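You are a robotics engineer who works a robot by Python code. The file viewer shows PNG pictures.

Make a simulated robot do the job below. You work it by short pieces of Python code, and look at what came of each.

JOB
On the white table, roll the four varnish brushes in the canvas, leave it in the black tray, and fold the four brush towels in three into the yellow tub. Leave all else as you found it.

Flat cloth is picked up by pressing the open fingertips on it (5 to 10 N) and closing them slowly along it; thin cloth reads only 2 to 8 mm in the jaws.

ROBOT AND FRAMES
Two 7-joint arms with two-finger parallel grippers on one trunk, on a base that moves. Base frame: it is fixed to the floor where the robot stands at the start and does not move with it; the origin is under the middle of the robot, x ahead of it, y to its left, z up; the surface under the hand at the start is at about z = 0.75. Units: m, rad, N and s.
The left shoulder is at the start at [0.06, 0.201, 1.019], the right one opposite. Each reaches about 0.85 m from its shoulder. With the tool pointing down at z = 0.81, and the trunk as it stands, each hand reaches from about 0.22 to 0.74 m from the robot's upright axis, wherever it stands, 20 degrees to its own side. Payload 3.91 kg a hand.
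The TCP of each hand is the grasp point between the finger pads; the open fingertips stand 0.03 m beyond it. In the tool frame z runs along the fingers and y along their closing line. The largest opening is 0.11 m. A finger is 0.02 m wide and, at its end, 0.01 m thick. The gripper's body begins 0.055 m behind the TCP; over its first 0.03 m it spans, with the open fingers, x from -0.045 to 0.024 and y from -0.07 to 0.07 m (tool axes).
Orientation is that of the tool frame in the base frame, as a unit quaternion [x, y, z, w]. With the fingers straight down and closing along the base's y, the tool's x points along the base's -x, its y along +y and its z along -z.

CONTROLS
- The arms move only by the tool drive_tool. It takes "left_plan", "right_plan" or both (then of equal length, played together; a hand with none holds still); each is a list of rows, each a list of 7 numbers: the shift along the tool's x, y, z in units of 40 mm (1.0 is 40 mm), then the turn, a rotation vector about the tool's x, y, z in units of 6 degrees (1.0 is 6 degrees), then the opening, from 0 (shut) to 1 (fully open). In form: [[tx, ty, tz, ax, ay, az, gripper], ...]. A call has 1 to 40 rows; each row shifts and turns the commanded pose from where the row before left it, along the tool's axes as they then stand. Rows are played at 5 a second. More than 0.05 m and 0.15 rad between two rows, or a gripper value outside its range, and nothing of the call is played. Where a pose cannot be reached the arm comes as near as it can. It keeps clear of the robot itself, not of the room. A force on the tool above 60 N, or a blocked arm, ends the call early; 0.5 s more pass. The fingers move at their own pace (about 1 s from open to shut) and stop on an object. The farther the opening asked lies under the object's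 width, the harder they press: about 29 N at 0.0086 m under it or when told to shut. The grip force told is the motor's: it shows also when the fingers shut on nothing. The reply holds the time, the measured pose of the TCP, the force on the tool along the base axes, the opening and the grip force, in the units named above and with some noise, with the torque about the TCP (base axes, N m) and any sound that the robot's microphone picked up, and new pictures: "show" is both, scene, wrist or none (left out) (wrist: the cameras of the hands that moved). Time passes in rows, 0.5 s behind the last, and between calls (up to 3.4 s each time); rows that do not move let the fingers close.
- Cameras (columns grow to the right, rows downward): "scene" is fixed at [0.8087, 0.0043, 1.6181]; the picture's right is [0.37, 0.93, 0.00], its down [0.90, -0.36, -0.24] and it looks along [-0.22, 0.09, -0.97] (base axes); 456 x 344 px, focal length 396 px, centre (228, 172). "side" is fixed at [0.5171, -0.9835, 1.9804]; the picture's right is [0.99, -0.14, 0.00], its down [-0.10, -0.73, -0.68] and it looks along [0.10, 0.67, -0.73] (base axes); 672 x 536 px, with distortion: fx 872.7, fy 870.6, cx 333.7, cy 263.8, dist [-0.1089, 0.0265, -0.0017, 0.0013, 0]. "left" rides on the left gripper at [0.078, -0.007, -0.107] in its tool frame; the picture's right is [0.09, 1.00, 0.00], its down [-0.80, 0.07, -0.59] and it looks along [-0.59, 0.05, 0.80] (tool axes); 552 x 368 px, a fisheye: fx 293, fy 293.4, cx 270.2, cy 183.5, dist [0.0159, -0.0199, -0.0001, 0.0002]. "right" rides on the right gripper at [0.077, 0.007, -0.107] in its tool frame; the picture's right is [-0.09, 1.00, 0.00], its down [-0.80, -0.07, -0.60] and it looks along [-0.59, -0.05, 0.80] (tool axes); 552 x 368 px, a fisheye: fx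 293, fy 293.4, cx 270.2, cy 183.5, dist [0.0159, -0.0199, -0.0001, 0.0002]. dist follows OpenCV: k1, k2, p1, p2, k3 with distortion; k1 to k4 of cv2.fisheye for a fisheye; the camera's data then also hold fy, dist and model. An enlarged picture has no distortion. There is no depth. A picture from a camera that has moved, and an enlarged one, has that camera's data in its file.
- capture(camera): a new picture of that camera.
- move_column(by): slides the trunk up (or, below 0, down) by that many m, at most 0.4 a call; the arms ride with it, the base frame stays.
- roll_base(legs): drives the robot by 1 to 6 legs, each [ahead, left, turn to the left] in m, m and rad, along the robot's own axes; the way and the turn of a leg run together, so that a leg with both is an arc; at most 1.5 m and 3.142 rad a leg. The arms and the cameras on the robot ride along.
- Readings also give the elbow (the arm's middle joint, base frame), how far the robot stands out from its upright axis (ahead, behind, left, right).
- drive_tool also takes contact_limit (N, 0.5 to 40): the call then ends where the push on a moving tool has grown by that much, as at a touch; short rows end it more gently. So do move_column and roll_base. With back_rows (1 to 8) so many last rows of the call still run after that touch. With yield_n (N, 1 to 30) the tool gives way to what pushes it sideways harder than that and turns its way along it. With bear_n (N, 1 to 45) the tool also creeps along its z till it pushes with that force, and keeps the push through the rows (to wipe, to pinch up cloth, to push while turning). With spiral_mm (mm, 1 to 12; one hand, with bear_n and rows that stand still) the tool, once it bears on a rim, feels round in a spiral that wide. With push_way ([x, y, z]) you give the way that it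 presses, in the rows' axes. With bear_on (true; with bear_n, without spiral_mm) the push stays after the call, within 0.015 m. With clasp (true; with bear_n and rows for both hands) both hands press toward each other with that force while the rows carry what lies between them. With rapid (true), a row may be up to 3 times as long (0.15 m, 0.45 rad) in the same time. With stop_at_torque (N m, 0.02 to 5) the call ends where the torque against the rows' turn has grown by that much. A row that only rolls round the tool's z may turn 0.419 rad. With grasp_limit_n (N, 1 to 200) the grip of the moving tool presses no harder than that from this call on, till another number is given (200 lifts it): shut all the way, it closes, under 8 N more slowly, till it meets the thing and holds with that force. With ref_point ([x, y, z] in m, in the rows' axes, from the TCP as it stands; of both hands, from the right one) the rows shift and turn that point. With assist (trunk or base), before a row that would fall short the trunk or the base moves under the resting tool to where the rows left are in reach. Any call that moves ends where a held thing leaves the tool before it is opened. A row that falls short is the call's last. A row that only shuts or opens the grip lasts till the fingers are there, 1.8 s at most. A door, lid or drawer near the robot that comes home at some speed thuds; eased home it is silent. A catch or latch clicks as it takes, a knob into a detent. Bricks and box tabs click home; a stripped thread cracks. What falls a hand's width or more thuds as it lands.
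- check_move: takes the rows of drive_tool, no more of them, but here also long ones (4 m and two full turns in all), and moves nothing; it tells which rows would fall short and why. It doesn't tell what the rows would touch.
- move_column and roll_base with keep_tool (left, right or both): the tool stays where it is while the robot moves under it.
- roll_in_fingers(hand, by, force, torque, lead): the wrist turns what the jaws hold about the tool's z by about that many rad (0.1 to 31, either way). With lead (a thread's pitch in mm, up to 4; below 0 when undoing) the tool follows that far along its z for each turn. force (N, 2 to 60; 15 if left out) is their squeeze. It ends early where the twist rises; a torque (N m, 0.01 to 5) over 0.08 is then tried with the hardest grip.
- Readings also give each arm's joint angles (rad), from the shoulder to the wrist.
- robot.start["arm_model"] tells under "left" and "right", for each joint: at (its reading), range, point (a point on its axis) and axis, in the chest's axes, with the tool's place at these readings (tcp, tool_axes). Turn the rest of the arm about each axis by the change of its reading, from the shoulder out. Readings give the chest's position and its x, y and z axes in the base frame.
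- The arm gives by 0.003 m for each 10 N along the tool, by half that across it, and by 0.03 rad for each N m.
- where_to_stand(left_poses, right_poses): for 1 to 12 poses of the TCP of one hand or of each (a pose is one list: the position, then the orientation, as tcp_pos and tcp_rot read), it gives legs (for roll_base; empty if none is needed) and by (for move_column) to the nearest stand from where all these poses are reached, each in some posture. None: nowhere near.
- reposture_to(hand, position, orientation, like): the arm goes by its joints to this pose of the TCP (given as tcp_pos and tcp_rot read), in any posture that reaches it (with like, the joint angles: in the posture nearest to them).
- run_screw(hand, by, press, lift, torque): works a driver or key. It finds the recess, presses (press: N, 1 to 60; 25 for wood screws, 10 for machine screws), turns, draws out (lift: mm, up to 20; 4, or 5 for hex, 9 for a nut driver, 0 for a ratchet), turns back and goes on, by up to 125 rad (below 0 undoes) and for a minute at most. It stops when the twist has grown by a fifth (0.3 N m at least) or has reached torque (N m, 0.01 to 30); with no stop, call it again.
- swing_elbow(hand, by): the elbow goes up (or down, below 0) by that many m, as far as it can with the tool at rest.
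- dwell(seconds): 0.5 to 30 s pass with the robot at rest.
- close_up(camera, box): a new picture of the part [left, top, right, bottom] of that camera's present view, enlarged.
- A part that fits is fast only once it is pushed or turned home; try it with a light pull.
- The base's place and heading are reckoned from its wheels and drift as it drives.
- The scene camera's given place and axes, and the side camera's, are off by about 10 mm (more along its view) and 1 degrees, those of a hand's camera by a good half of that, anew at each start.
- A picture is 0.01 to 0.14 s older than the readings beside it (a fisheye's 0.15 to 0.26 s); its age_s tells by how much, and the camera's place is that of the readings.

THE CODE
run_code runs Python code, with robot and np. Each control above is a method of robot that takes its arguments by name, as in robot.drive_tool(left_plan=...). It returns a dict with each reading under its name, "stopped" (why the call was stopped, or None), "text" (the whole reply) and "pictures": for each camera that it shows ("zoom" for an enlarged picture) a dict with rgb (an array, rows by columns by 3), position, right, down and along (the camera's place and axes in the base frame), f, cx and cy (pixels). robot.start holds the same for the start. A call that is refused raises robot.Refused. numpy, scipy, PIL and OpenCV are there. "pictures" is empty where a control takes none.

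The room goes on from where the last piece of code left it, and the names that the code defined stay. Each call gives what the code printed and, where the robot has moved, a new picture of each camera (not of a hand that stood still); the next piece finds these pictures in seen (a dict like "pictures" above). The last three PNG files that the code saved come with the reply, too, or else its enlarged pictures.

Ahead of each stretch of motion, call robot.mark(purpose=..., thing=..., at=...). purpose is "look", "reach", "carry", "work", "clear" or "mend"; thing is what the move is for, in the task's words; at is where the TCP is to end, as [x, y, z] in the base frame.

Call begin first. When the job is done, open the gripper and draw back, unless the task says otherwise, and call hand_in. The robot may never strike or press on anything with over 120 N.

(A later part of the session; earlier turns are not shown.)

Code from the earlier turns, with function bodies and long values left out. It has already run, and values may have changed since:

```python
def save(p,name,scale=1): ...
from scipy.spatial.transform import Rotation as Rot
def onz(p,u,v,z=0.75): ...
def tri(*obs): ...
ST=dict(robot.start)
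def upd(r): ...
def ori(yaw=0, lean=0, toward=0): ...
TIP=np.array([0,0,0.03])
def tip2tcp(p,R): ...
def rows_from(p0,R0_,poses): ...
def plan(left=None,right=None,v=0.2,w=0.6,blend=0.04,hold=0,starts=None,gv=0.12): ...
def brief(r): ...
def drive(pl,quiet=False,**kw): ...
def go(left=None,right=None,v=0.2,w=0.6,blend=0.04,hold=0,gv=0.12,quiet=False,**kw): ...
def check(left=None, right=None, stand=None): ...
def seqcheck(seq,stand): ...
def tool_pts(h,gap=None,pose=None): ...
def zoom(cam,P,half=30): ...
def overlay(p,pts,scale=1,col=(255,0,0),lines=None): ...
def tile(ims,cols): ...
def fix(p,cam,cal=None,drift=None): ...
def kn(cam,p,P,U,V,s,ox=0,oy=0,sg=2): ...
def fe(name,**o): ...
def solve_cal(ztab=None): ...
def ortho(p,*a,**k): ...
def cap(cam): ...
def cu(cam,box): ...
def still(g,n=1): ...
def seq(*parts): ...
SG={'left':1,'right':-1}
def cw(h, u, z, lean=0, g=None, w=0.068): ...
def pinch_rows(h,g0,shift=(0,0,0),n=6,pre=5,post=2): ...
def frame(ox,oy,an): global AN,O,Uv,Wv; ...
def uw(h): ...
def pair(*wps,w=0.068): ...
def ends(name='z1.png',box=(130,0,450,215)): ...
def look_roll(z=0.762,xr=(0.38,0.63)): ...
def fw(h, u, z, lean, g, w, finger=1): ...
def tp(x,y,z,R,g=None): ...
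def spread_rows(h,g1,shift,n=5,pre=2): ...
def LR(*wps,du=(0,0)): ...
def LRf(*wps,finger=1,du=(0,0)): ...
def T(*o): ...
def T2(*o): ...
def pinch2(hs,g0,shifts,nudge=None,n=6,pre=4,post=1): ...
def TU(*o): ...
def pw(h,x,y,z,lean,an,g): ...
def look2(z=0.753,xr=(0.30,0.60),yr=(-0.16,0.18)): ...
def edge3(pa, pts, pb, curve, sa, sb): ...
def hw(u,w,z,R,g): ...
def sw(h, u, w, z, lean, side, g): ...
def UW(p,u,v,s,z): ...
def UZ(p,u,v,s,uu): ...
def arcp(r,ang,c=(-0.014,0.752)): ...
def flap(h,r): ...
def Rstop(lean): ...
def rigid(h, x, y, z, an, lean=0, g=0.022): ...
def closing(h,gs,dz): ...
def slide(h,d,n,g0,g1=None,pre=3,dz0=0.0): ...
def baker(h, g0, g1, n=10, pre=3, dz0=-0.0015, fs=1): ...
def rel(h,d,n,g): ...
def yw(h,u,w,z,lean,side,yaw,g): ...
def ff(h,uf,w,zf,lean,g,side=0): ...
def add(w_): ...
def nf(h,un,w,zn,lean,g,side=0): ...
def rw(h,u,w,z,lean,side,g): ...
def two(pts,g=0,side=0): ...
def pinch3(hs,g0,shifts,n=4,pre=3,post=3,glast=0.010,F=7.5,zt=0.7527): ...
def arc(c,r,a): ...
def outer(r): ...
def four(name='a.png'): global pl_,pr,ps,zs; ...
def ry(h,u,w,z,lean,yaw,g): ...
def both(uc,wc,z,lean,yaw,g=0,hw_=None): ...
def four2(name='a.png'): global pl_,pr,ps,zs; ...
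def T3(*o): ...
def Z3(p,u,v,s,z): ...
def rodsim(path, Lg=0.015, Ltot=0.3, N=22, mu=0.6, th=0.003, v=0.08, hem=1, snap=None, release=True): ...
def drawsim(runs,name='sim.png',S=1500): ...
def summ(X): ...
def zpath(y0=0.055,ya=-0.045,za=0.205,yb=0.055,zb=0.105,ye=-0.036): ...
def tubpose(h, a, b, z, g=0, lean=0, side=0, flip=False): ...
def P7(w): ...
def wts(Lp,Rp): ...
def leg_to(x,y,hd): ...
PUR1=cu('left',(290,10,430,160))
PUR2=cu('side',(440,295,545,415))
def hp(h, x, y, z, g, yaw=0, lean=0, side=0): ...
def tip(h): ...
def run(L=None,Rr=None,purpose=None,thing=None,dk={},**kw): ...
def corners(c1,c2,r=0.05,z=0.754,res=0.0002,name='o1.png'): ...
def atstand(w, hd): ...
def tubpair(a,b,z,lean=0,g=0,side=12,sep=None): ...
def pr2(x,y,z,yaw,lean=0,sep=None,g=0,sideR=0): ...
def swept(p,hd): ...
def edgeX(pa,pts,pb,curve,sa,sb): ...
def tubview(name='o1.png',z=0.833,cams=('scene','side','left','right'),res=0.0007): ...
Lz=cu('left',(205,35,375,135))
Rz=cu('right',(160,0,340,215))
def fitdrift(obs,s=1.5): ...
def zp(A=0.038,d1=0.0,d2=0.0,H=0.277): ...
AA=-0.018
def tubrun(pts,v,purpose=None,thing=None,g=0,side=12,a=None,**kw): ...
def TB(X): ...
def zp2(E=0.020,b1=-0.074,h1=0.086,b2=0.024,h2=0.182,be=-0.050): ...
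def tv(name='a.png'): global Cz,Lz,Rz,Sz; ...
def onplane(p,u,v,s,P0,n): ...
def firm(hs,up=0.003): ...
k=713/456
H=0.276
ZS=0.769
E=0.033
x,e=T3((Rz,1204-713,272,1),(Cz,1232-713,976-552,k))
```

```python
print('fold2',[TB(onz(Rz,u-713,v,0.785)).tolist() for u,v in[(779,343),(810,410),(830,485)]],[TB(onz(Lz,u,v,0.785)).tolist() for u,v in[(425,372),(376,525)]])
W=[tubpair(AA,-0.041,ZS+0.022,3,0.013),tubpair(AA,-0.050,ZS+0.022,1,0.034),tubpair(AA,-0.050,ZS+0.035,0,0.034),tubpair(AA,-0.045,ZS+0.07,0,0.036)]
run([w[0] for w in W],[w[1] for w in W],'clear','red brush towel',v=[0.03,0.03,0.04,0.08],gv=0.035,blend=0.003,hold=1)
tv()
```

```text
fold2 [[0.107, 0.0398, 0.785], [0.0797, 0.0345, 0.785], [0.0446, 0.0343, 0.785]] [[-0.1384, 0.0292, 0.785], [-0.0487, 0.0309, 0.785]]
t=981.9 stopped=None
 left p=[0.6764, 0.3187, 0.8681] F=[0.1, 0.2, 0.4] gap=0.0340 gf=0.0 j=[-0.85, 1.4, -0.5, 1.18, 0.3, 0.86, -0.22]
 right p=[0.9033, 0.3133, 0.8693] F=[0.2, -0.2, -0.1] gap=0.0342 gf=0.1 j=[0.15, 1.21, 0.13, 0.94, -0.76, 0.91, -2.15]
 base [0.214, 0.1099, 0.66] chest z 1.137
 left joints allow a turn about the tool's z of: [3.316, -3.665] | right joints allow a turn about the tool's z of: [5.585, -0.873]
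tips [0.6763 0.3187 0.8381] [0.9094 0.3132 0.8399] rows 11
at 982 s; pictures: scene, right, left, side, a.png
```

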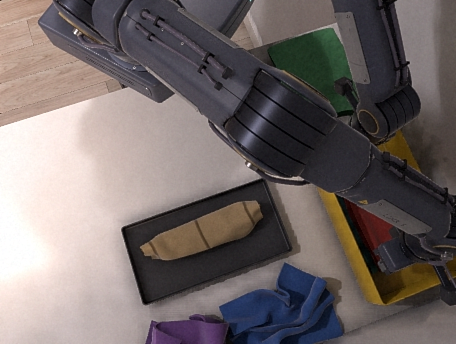

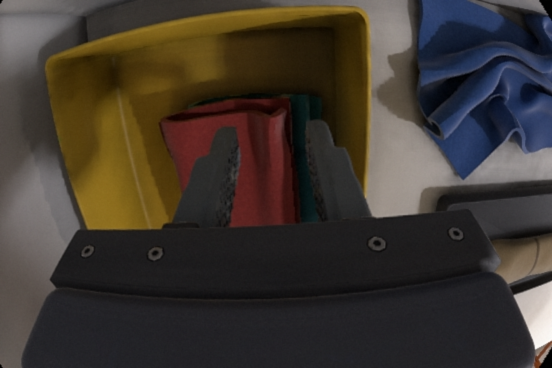

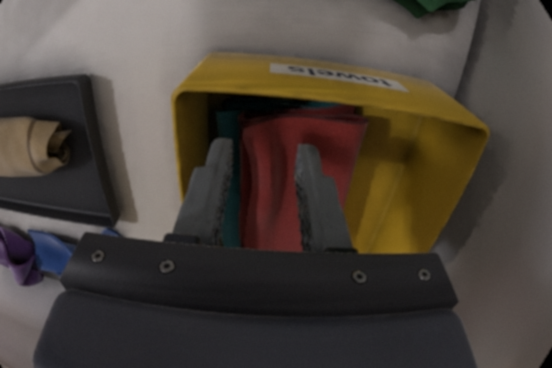

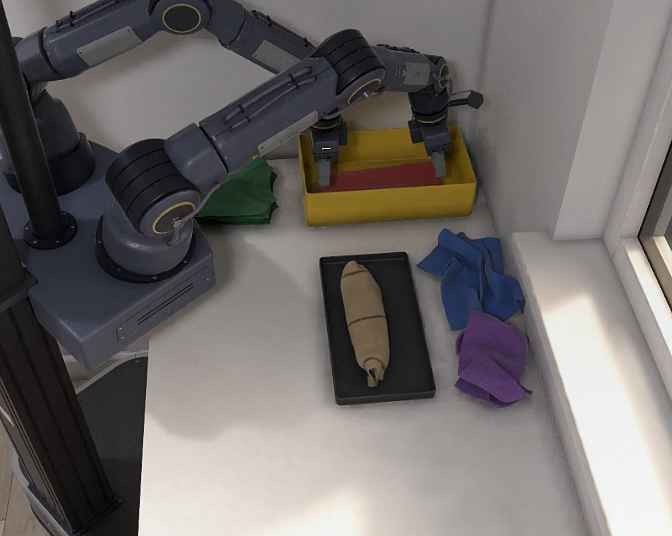

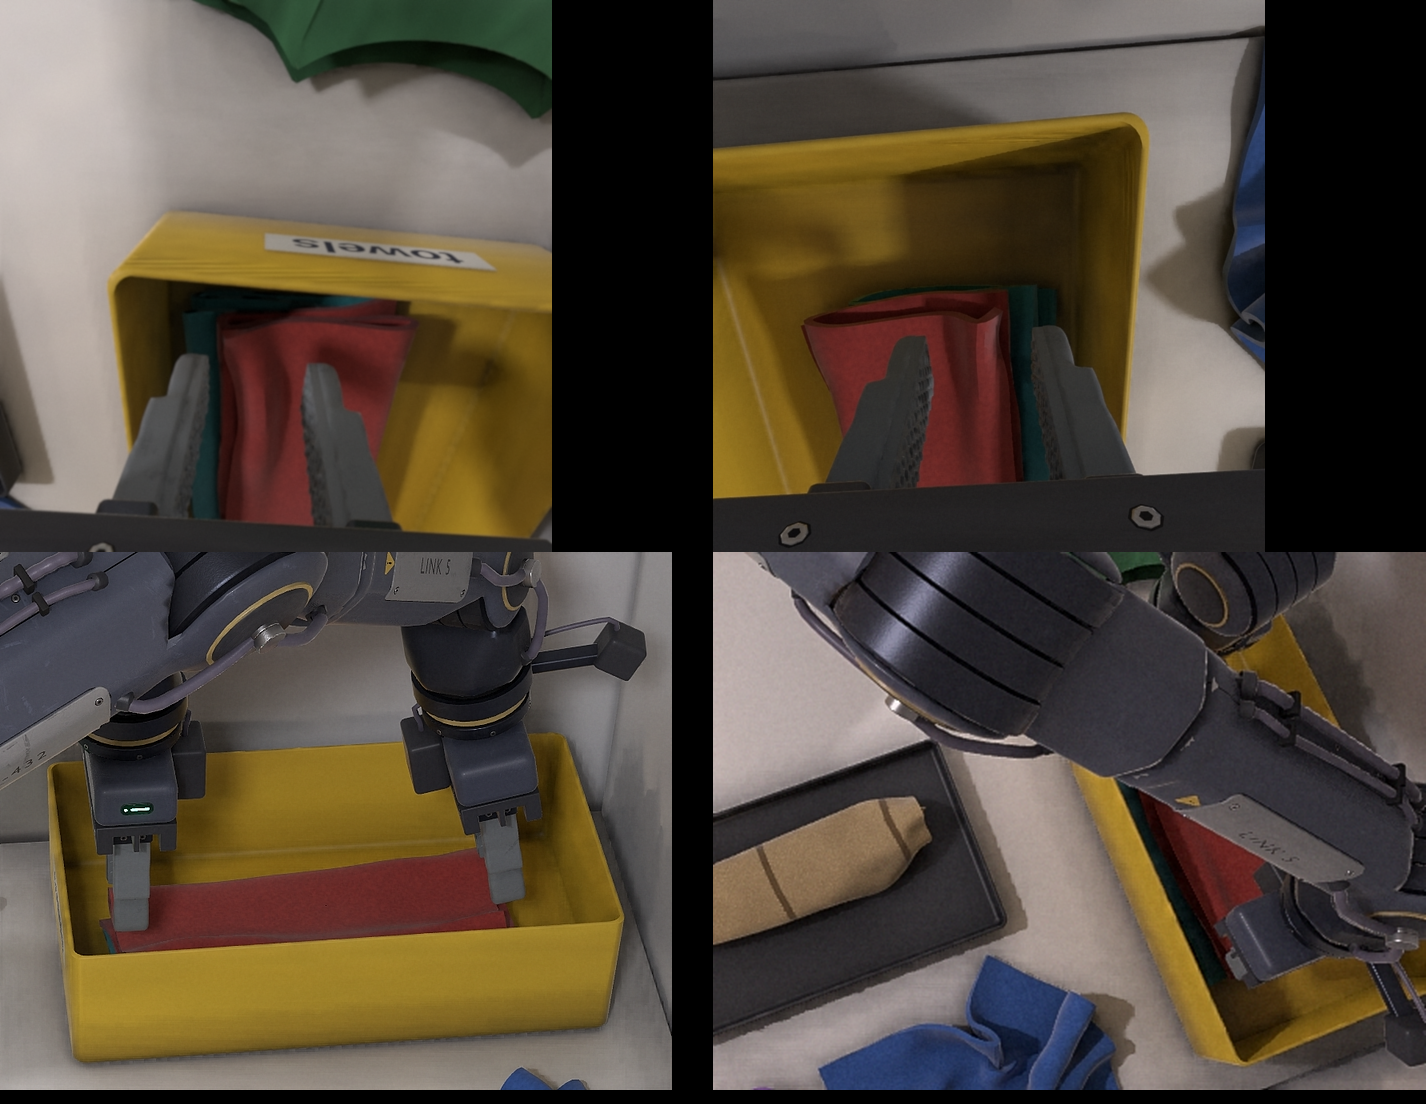

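```python
DRIFT=np.array([0.003,-0.004,0.0])
B1=cu('scene',(210,255,350,344));B2=cu('side',(410,220,535,340));B3=cu('right',(400,0,552,190))
save(B1,'a.png',2.6);save(B2,'b.png',1.7);save(B3,'c.png',1.8)
```

```text
at 982 s; pictures: a.png, b.png, c.png
```

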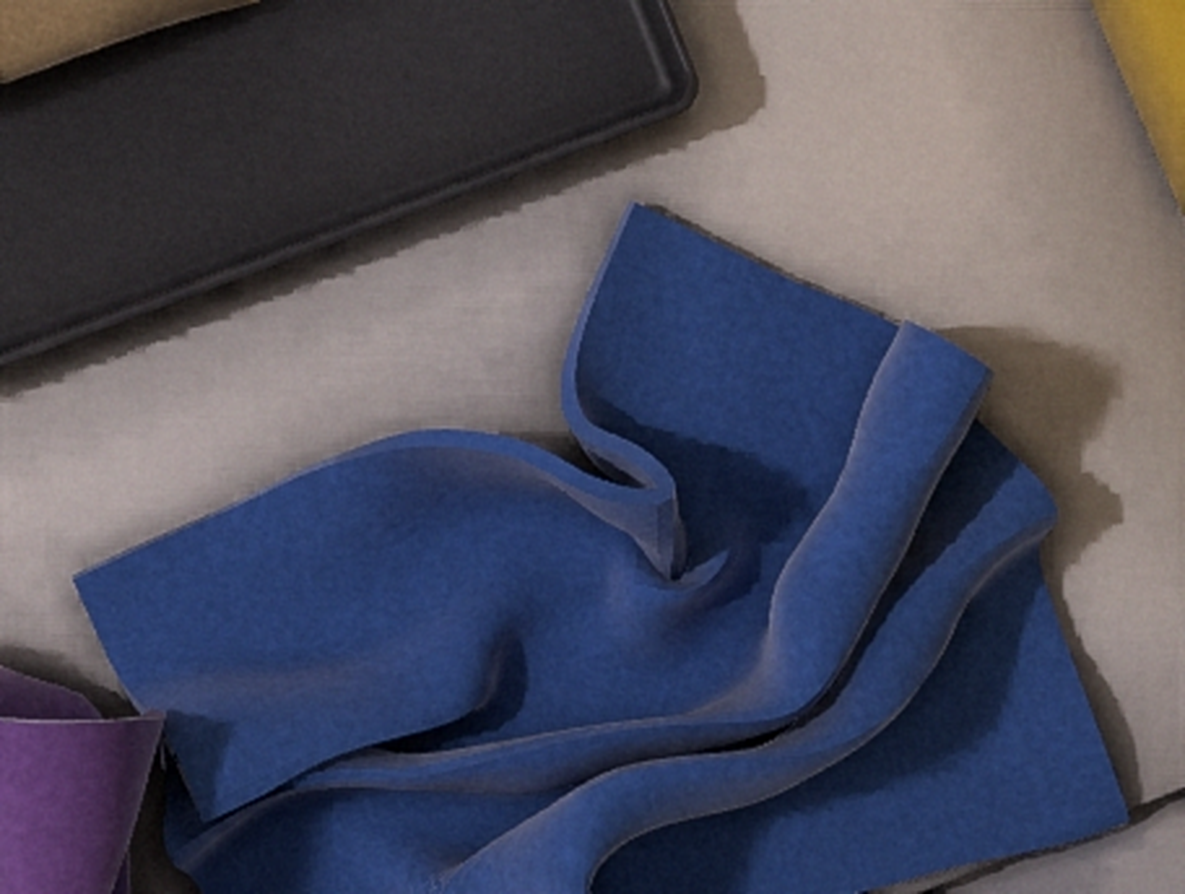

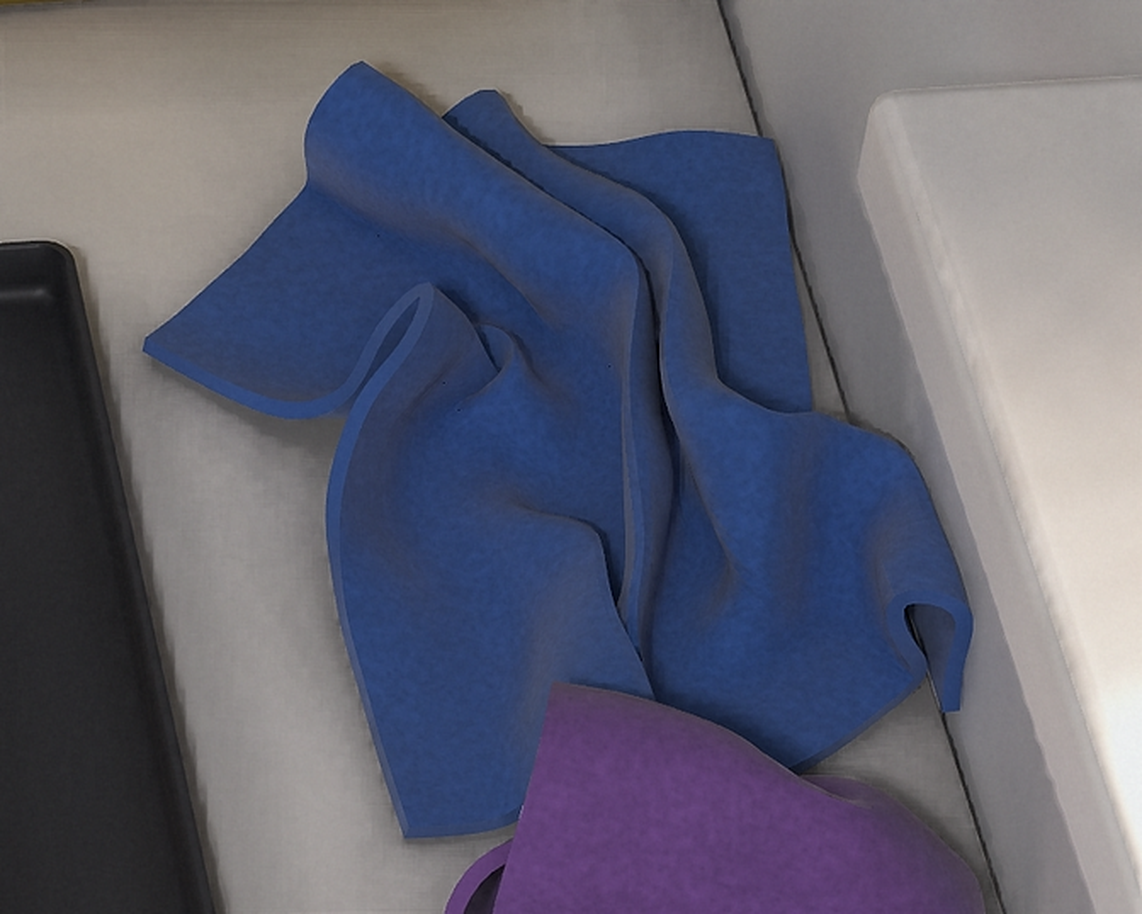

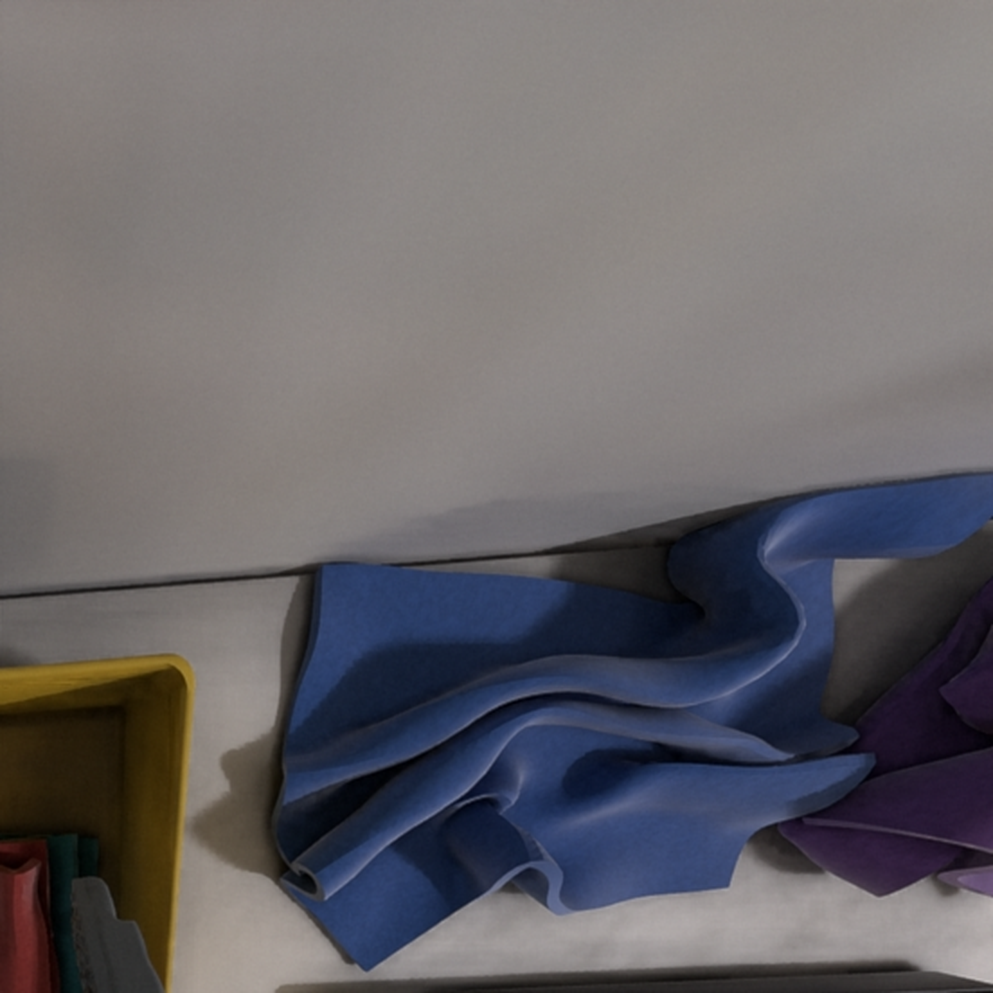

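```python
cs=[(632,203),(600,275),(575,345),(566,400),(585,435),(630,452),(662,475),(668,492),(630,495),(585,480),(520,447),(450,436),(380,445),(300,475),(190,525),(75,577)]
ss=[(144,347),(195,375),(245,402),(295,412),(340,395),(370,350),(400,308),(427,285),(420,315),(385,370),(350,430),(334,500),(338,570),(355,650),(380,745),(404,836)]
print('cornerL',T3((B1,634,203,2.6),(B2,144,345,1.7),(B3,367,970,1.8)))
print('cornerR',T3((B1,75,577,2.6),(B2,404,836,1.7),(B3,729,888,1.8)))
print('apex',T3((B1,668,488,2.6),(B2,428,284,1.7),(B3,548,863,1.8)))
# match by monotone search
def match(pa,ca,sa,pb,cb,sb,N=40):
    def rs(c,n):
        c=np.array(c,float);d=np.r_[0,np.cumsum(np.linalg.norm(np.diff(c,axis=0),axis=1))];t=np.linspace(0,d[-1],n);return np.stack([np.interp(t,d,c[:,i]) for i in range(2)],1)
    A=rs(ca,N);B=rs(cb,N*2);X=np.zeros((N,2*N,3));Cc=np.zeros((N,2*N))
    for i in range(N):
        for j in range(2*N):
            x,e=tri((pa,*(A[i]/sa)),(pb,*(B[j]/sb)));X[i,j]=x;Cc[i,j]=sum(e)+2000*max(0,0.751-x[2])+2000*max(0,x[2]-0.82)
    D=np.full_like(Cc,1e9);D[0,0]=Cc[0,0];bp=np.zeros(Cc.shape,int)
    for i in range(1,N):
        for j in range(2*N):
            js=np.arange(max(0,j-6),j+1);c=D[i-1,js]+300*np.linalg.norm(X[i-1,js]-X[i,j],axis=1);m=c.argmin();D[i,j]=c[m]+Cc[i,j];bp[i,j]=js[m]
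    j=2*N-1;out=[]
    for i in range(N-1,-1,-1): out.append(X[i,j]);j=bp[i,j]
    return np.array(out[::-1])
P_=match(B1,cs,2.6,B2,ss,1.7)
Ps=P_.copy();Ps[1:-1]=(P_[:-2]+2*P_[1:-1]+P_[2:])/4
print(np.round(P_[::3],3));print('length',np.linalg.norm(np.diff(P_,axis=0),axis=1).sum(),np.linalg.norm(np.diff(Ps,axis=0),axis=1).sum())
```

```text
cornerL (array([0.8347, 0.1327, 0.7534]), [1.1, 2.2, 0.5])
cornerR (array([ 0.8644, -0.0316,  0.7538]), [3.4, 4.9, 2.3])
apex (array([0.8971, 0.1057, 0.7965]), [4.5, 5.0, 2.5])
[[ 0.835  0.133  0.752]
 [ 0.846  0.119  0.754]
 [ 0.86   0.106  0.755]
 [ 0.875  0.098  0.764]
 [ 0.888  0.106  0.776]
 [ 0.896  0.103  0.784]
 [ 0.886  0.09   0.782]
 [ 0.874  0.078  0.769]
 [ 0.867  0.062  0.767]
 [ 0.863  0.043  0.775]
 [ 0.863  0.025  0.765]
 [ 0.864  0.007  0.76 ]
 [ 0.865 -0.011  0.756]
 [ 0.866 -0.03   0.748]]
length 0.2704852354306703 0.254622678786186
at 982 s; pictures: none, as the robot has not moved
```

```python
print('purple c1',T3((B1,163,715,2.6),(B2,555,685,1.7),(B3,800,820,1.8)))
P2=cu('side',(440,295,545,415));P3=cu('scene',(135,290,240,344))
print(PUR1['position'],PUR2['position'])
DR0=DRIFT.copy()
save(P3,'a.png',2.6)
# earlier pictures: PUR1 (left hand camera), PUR2 (side)
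for nm,a,b in [('c1',(243,252),(328,94)),('c2',(332,638),(398,347)),('foldnear',(215,812),(258,495)),('foldfar',(548,788),(715,612)),('c3',(172,803),(228,566)),('c4',(170,570),(250,370))]:
    print(nm,T3((PUR1,*a,1.6),(PUR2,*b,1.4)))
```

```text
purple c1 (array([ 0.9006, -0.0168,  0.7783]), [6.5, 9.6, 9.4])
[0.8154 0.0699 1.1282] [ 0.5184 -0.98    1.9759]
c1 (array([ 0.8975, -0.0143,  0.7854]), [0.1, 0.1])
c2 (array([ 0.8927, -0.1137,  0.7955]), [2.9, 3.2])
foldnear (array([ 0.8461, -0.1547,  0.7914]), [6.8, 8.6])
foldfar (array([ 0.9541, -0.2027,  0.7821]), [6.7, 8.3])
c3 (array([ 0.8376, -0.1608,  0.7683]), [4.1, 5.5])
c4 (array([ 0.8606, -0.0909,  0.7609]), [3.5, 4.0])
at 982 s; pictures: a.png
```

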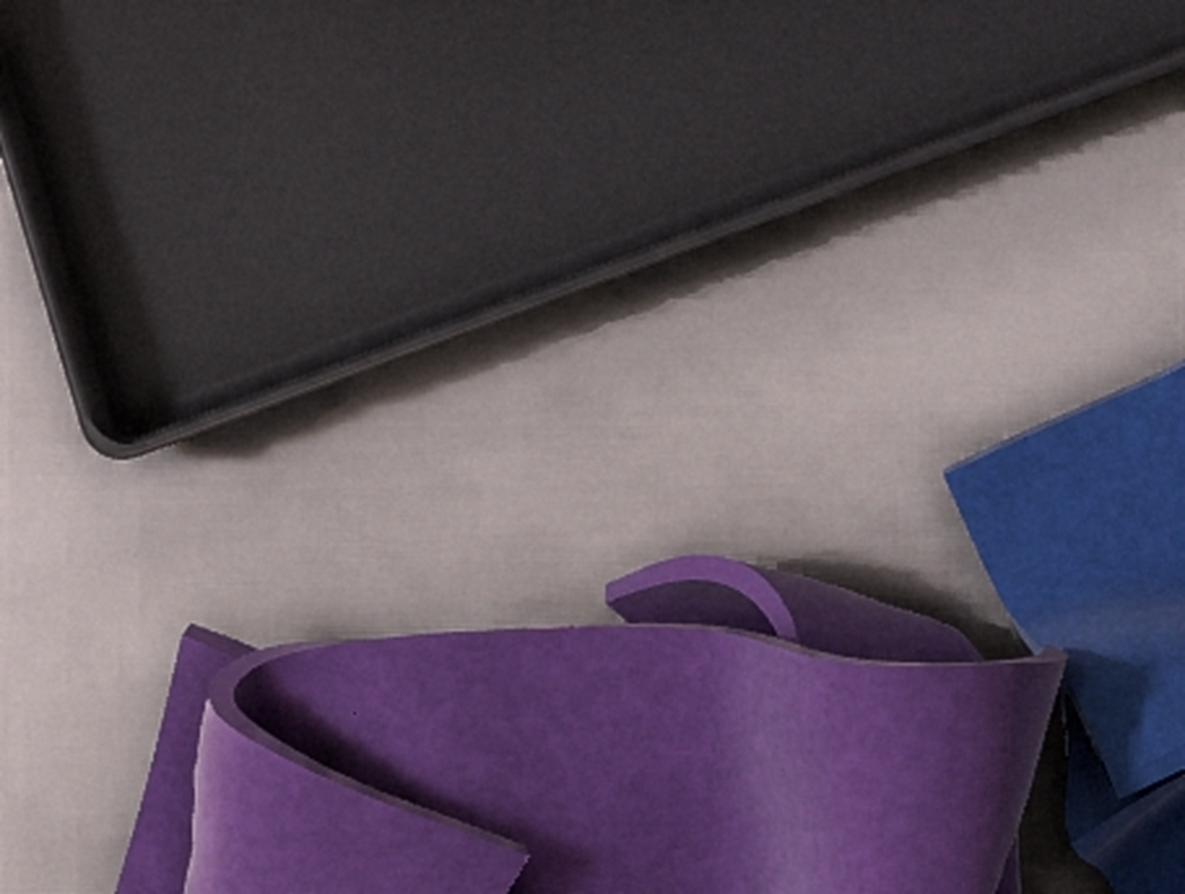

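```python
W=[tubpair(AA-0.005,-0.045,0.875,0,0.034,10),tubpair(-0.05,-0.045,0.915,0,0.034,8),tubpair(-0.09,-0.05,0.925,0,0.034,4)]
run([w[0] for w in W],[w[1] for w in W],'clear','red brush towel',v=[0.12,0.18,0.18],blend=0.025,dk=dict(quiet=True))
robot.mark(purpose='reach',thing='purple brush towel',at=[0.87,-0.09,0.85])
r=upd(robot.roll_base(legs=[[0,0,float(np.radians(-6)-ST['robot x, y, heading'][2])]]));brief(r);print(tip('left'),tip('right'))
save(cu('scene',(290,105,456,315)),'b.png',2.2)
```

```text
tips [0.6046 0.3159 0.9256] [0.837  0.3096 0.9246] rows 5
t=985.7 stopped=None
 left p=[0.6383, -0.0106, 0.9554] F=[0.3, 0.1, 0.1] gap=0.0340 gf=0.0 j=[-0.99, 1.08, -0.55, 1.55, 0.28, 0.83, -0.25]
 right p=[0.8012, -0.1736, 0.9545] F=[0.1, -0.3, 0.1] gap=0.0342 gf=0.0 j=[0.11, 0.97, 0.2, 1.17, -0.66, 1.05, -2.12]
 base [0.2142, 0.1091, -0.102] chest z 1.137
[ 0.6384 -0.0106  0.9254] [ 0.8026 -0.1752  0.9246]
at 986 s; pictures: scene, right, left, side, b.png
```

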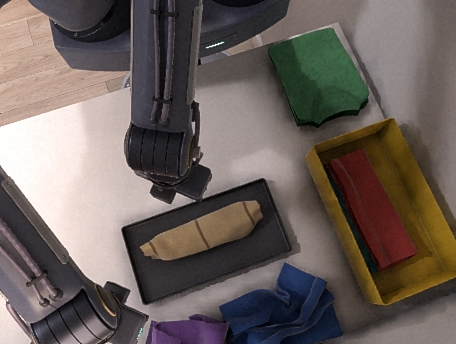

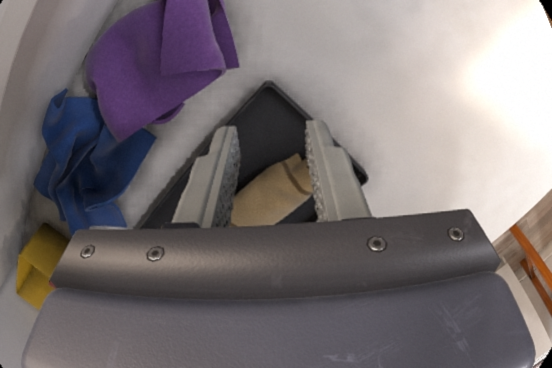

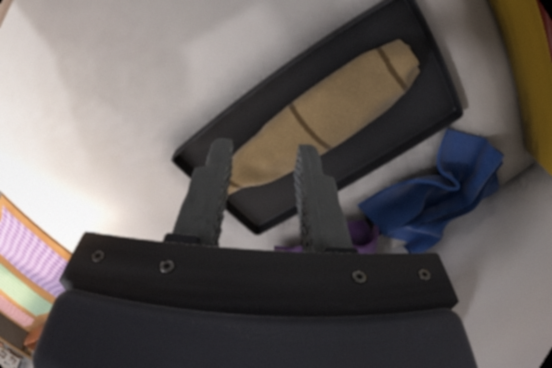

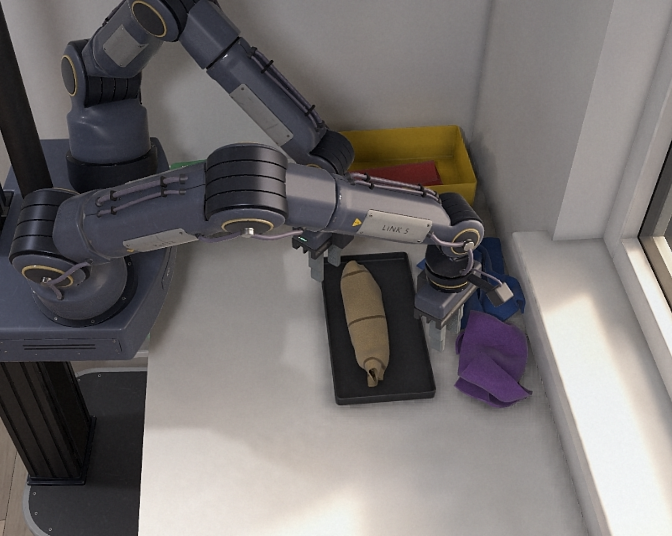

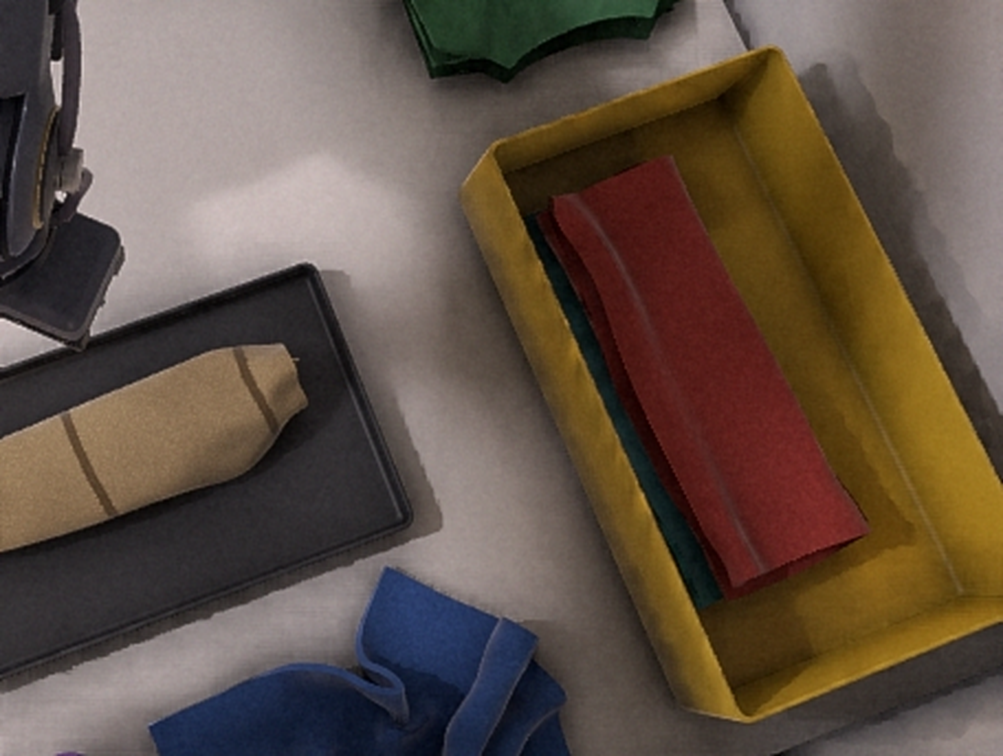

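```python
DRIFT=np.zeros(3)
Q1=cu('right',(75,0,290,160));Q2=cu('side',(440,295,545,415));Q3=cu('scene',(135,290,240,344))
save(Q1,'a.png',2)
print(Z3(cap('right'),268,80,1,0.77),Z3(cap('right'),155,136,1,0.754),Z3(cap('left'),450,128,1,0.754),Z3(cap('left'),360,205,1,0.754))
```

```text
[ 0.8072 -0.1703  0.77  ] [ 0.8687 -0.0318  0.754 ] [0.834  0.1347 0.754 ] [ 0.8631 -0.029   0.754 ]
at 986 s; pictures: a.png
```

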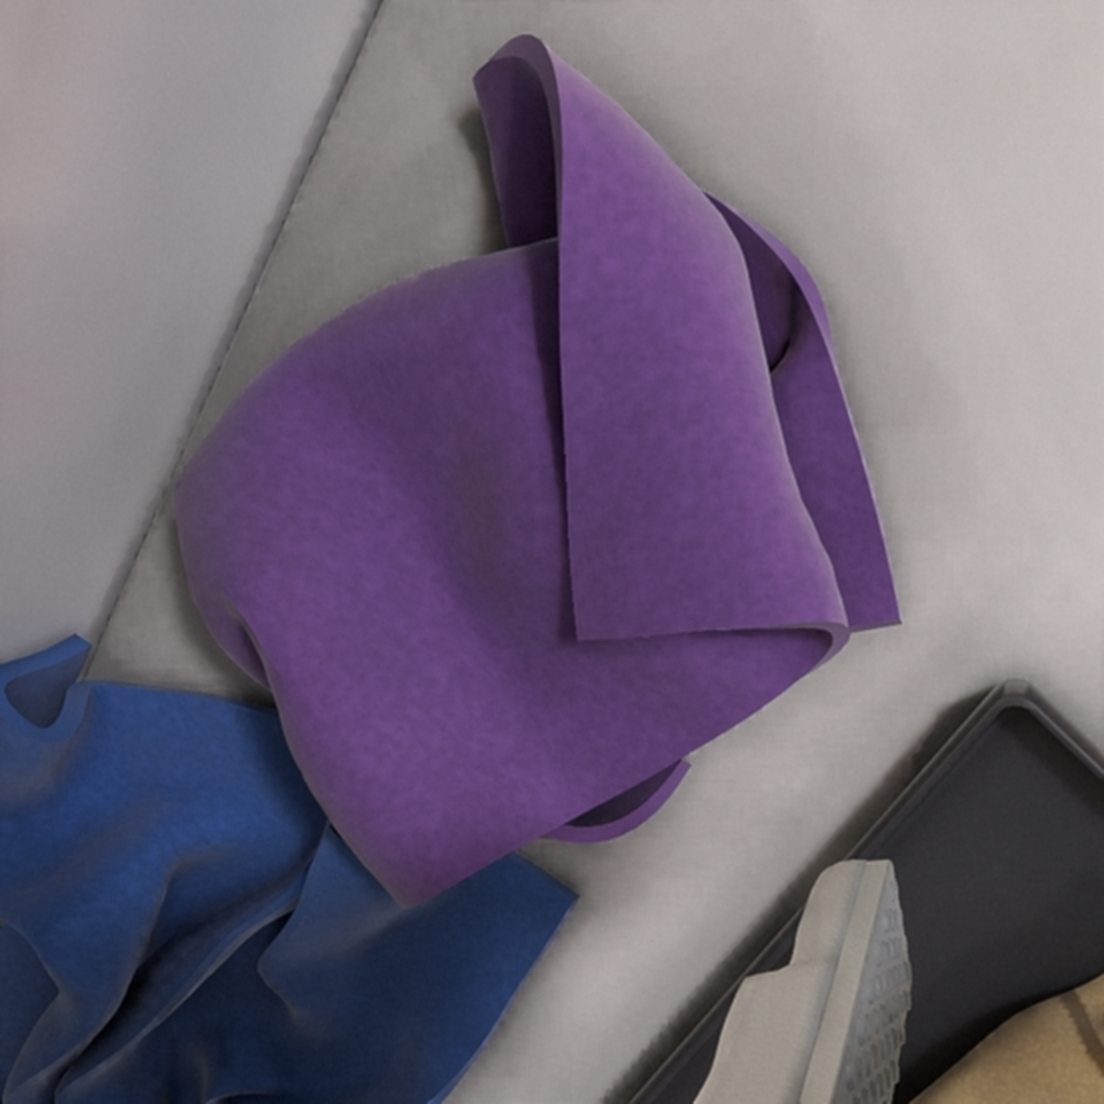

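```python
DRIFT=np.array([0.003,-0.002,0]);Q2=cu('side',(440,295,545,415));Q3=cu('scene',(135,290,240,344))
print('c1',T3((Q1,405,905,2),(Q2,328,94,1.4),(Q3,1065,655,2.6),(PUR1,243,252,1.6)))
print('c2',T3((Q1,579,639,2),(Q2,398,347,1.4),(Q3,527,855,2.6),(PUR1,332,638,1.6)))
print('c3',T3((Q1,900,623,2),(Q2,228,566,1.4),(Q3,190,626,2.6),(PUR1,172,803,1.6)))
print('c4',T3((Q1,688,762,2),(Q2,246,370,1.4),(Q3,607,590,2.6),(PUR1,170,570,1.6)))
print('short edge from c1:')
E1=edgeX(Q1,[(440,888),(500,858),(560,825),(620,790),(690,752),(760,710),(820,668),(846,635),(800,627),(720,630),(650,635)],PUR1,[(243,252),(262,290),(270,350),(262,430),(235,480),(208,520),(200,600),(195,700),(196,770),(215,812),(245,805),(275,760),(305,700),(332,638)],2,1.6)
print('long edge from c2:')
E2=edgeX(Q1,[(574,580),(568,500),(562,400),(560,300),(560,200),(558,100)],PUR1,[(332,638),(400,680),(470,730),(520,775),(548,790)],2,1.6)
print('long edge from c1:')
E3=edgeX(Q1,[(370,870),(330,820),(290,745),(270,690)],PUR1,[(243,252),(300,272),(380,303),(450,340),(510,375),(545,395)],2,1.6)
```

```text
c1 (array([ 0.8992, -0.0164,  0.7848]), [0.5, 3.6, 4.7, 6.0])
c2 (array([ 0.8942, -0.1151,  0.7942]), [1.1, 1.6, 1.0, 0.8])
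c3 (array([ 0.8386, -0.1618,  0.7676]), [2.7, 0.8, 0.2, 2.2])
c4 (array([ 0.8613, -0.0917,  0.7597]), [1.1, 0.4, 0.6, 2.2])
short edge from c1:
[ 0.8902 -0.0412  0.8047] [0.1, 0.1]
[ 0.8828 -0.0557  0.7998] [0.1, 0.1]
[ 0.8764 -0.0674  0.7883] [0.0, 0.1]
[ 0.8696 -0.0825  0.781 ] [0.1, 0.1]
[ 0.8604 -0.1048  0.7842] [0.0, 0.0]
[ 0.8523 -0.1267  0.7878] [0.0, 0.0]
[ 0.8474 -0.1477  0.7988] [2.0, 1.9]
[ 0.8478 -0.1545  0.7863] [3.6, 3.4]
[ 0.8569 -0.141   0.7558] [0.0, 0.0]
[ 0.876  -0.1159  0.7216] [0.0, 0.0]
[ 0.8929 -0.0971  0.7101] [0.2, 0.2]
long edge from c2:
[ 0.9013 -0.1249  0.7916] [0.0, 0.0]
[ 0.9107 -0.1383  0.7895] [0.1, 0.1]
[ 0.9212 -0.1545  0.788 ] [0.0, 0.0]
[ 0.9306 -0.1699  0.7855] [0.0, 0.0]
[ 0.9386 -0.1848  0.7848] [0.0, 0.0]
[ 0.9471 -0.1982  0.7821] [0.1, 0.0]
long edge from c1:
[ 0.9094 -0.024   0.7906] [0.1, 0.1]
[ 0.9214 -0.0343  0.7959] [0.1, 0.1]
[ 0.9353 -0.0486  0.7987] [0.1, 0.2]
[ 0.9439 -0.0582  0.7982] [0.1, 0.1]
at 986 s; pictures: 2168_zoom.png, 2169_zoom.png
```

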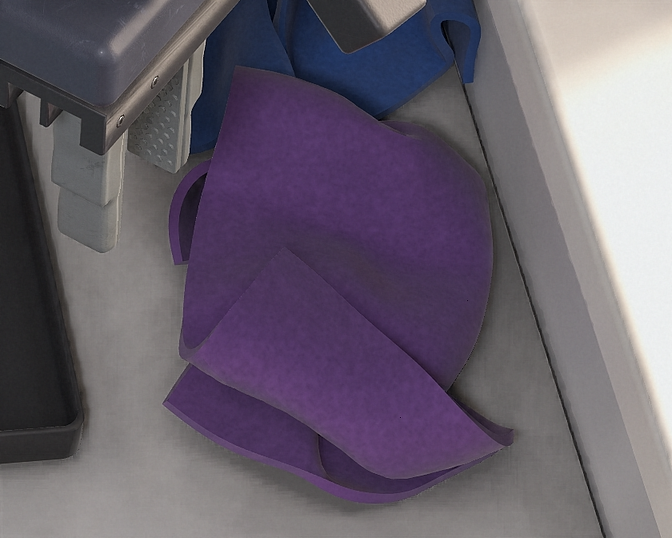

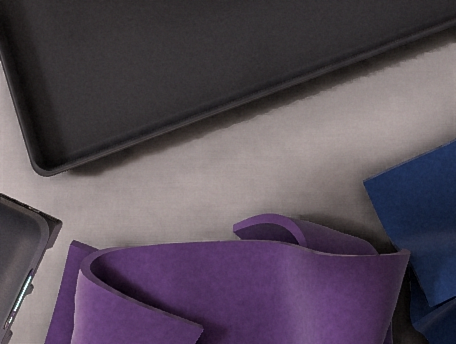

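```python
def tg(h,E,phi,tilt,g,depth=0.018,off=0.004,back=0.0,flip=False,roll=0):
    # tilted grip on an edge point E; phi = heading of the approach; the lower pad passes 'off' under the edge
    R=Rot.from_euler('z',phi,degrees=True)*Rot.from_rotvec([0,np.radians(-tilt),0])*Rot.from_rotvec([0,0,np.radians(roll)])*ori(-90*SG[h]+(180 if flip else 0))
    z=R.apply([0,0,1]);up=R.apply([0,1,0]);f=np.array([np.cos(np.radians(phi)),np.sin(np.radians(phi)),0.3]);up=up*np.sign(up@f)
    t=np.array(E)+(depth-back)*z+(g/2-off)*up
    return (tip2tcp(t,R),R,g)
E2_=[0.8872,-0.1209,0.795]
g2=tg('right',E2_,-53,45,0.030);h2=tg('right',E2_,-53,45,0.030,back=0.055)
print(g2[0]+g2[1].apply(TIP),g2[1].apply([1,0,0]).round(2),g2[1].apply([0,0,1]).round(2))
mid=hp('right',0.82,-0.135,0.89,0.03,-10,-20)
Lw=[hp('left',0.65,0.10,0.93,0.03,15,-10),hp('left',0.70,0.19,0.92,0.03,-15,-25)]
print(check(Lw+[Lw[-1]],[mid,h2,g2]))
# flipped right hand at the tub
keys=[(-0.05,1.128,0),(0.03,1.11,12),(0.03,1.07,12),(-0.06,0.98,0),(0.04,0.88,10),(-0.037,0.80,4)]
for sd in(12,):
    Lp=[tubpose('left',-0.134,b,z,0,l) for b,z,l in keys];Rp=[tubpose('right',0.098,b,z,0,l,sd,True) for b,z,l in keys]
    pre=[atstand(w,-6) for w in()]
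    print(sd,check(Lp,Rp,(0.214,0.11,38,1.137))[:300])
```

```text
[ 0.8995 -0.1373  0.7901] [-0.8 -0.6 -0. ] [ 0.43 -0.56 -0.71]
every row is in reach
12 right hand would fall short: row 1, 2, 3, 4, 5, 6 (row 1: joint 7 at its end (1 is at the shoulder); short by 0.142 m and 2.077 rad; another posture of the arm reaches the last pose; with assist the robot looks for a place from which the rows are in reach)
at 986 s; pictures: scene, side
```

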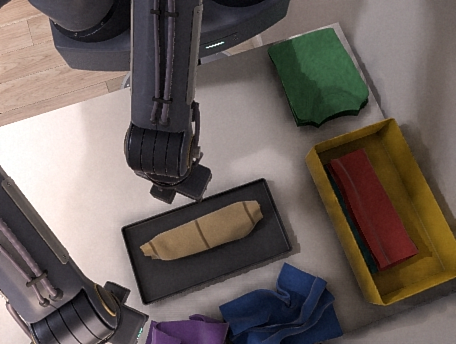

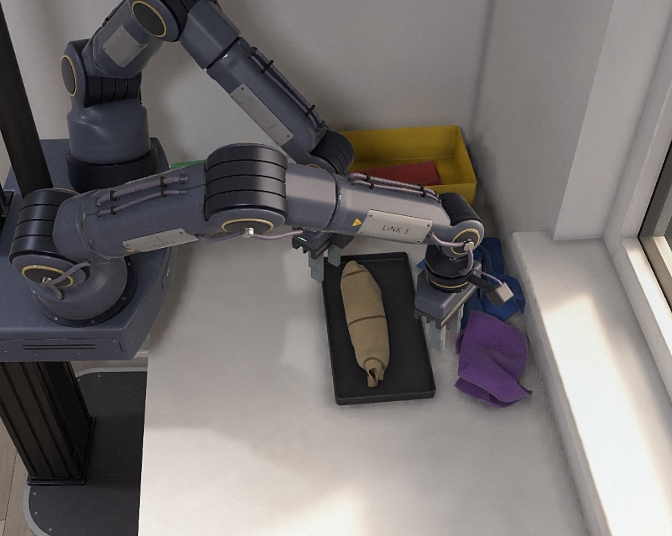

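```python
def zrot(w,deg):
    return (w[0],Rot.from_euler('z',deg,degrees=True)*w[1],w[2])
Lp=[tubpose('left',-0.134,b,z,0,l) for b,z,l in keys];Rp=[tubpose('right',0.098,b,z,0,l,12,True) for b,z,l in keys]
pre=zrot(tubpose('right',0.03,-0.12,1.0,0,0,0,False),-90)
print(check([tubpose('left',-0.2,0,1.0)]+Lp,[pre]+Rp,(0.214,0.11,38,1.137))[:400])
```

```text
every row is in reach
at 986 s; pictures: scene, side
```

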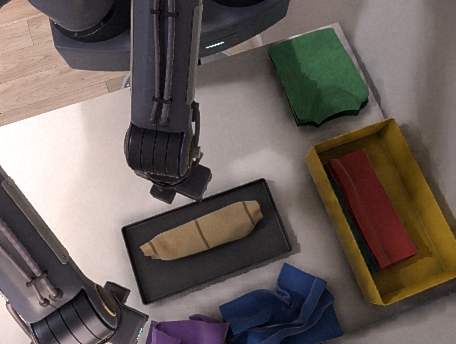

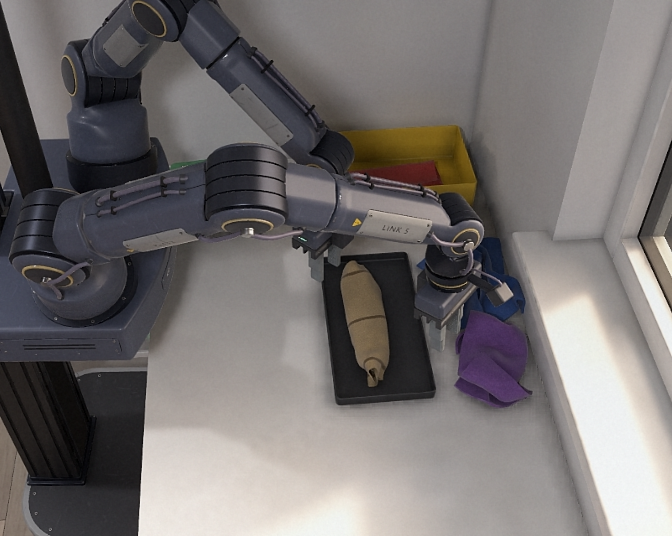

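```python
pl=plan(Lw,[mid,h2],v=0.15,w=0.65,blend=0.04,hold=1)
c=robot.check_move(**pl)['text'];assert 'every row' in c,c
robot.mark(purpose='reach',thing='purple brush towel',at=[float(x) for x in g2[0]])
drive(pl);print(tip('left'),tip('right'),ST['right_elbow'])
Q4=cu('right',(150,10,400,220));save(Q4,'a.png',1.8)
save(cu('side',(400,270,545,415)),'b.png',1.4)
```

```text
t=990.2 stopped=None
 left p=[0.688, 0.1924, 0.9465] F=[0.7, 0.3, 0.5] gap=0.0312 gf=0.1 j=[-0.6, 0.74, -0.53, 2.1, -0.39, 0.0, -1.16]
 right p=[0.8632, -0.091, 0.8502] F=[-0.6, -0.9, 0.1] gap=0.0312 gf=0.1 j=[-0.63, 1.58, -0.84, 1.11, -0.44, 0.55, 0.15]
 base [0.2142, 0.1091, -0.102] chest z 1.137
 left joints allow a turn about the tool's z of: [4.189, -6.283] | right joints allow a turn about the tool's z of: [3.665, -3.491]
[0.7002 0.189  0.9193] [ 0.876  -0.1079  0.829 ] [0.542, 0.065, 1.202]
at 990 s; pictures: scene, right, left, side, a.png, b.png
```

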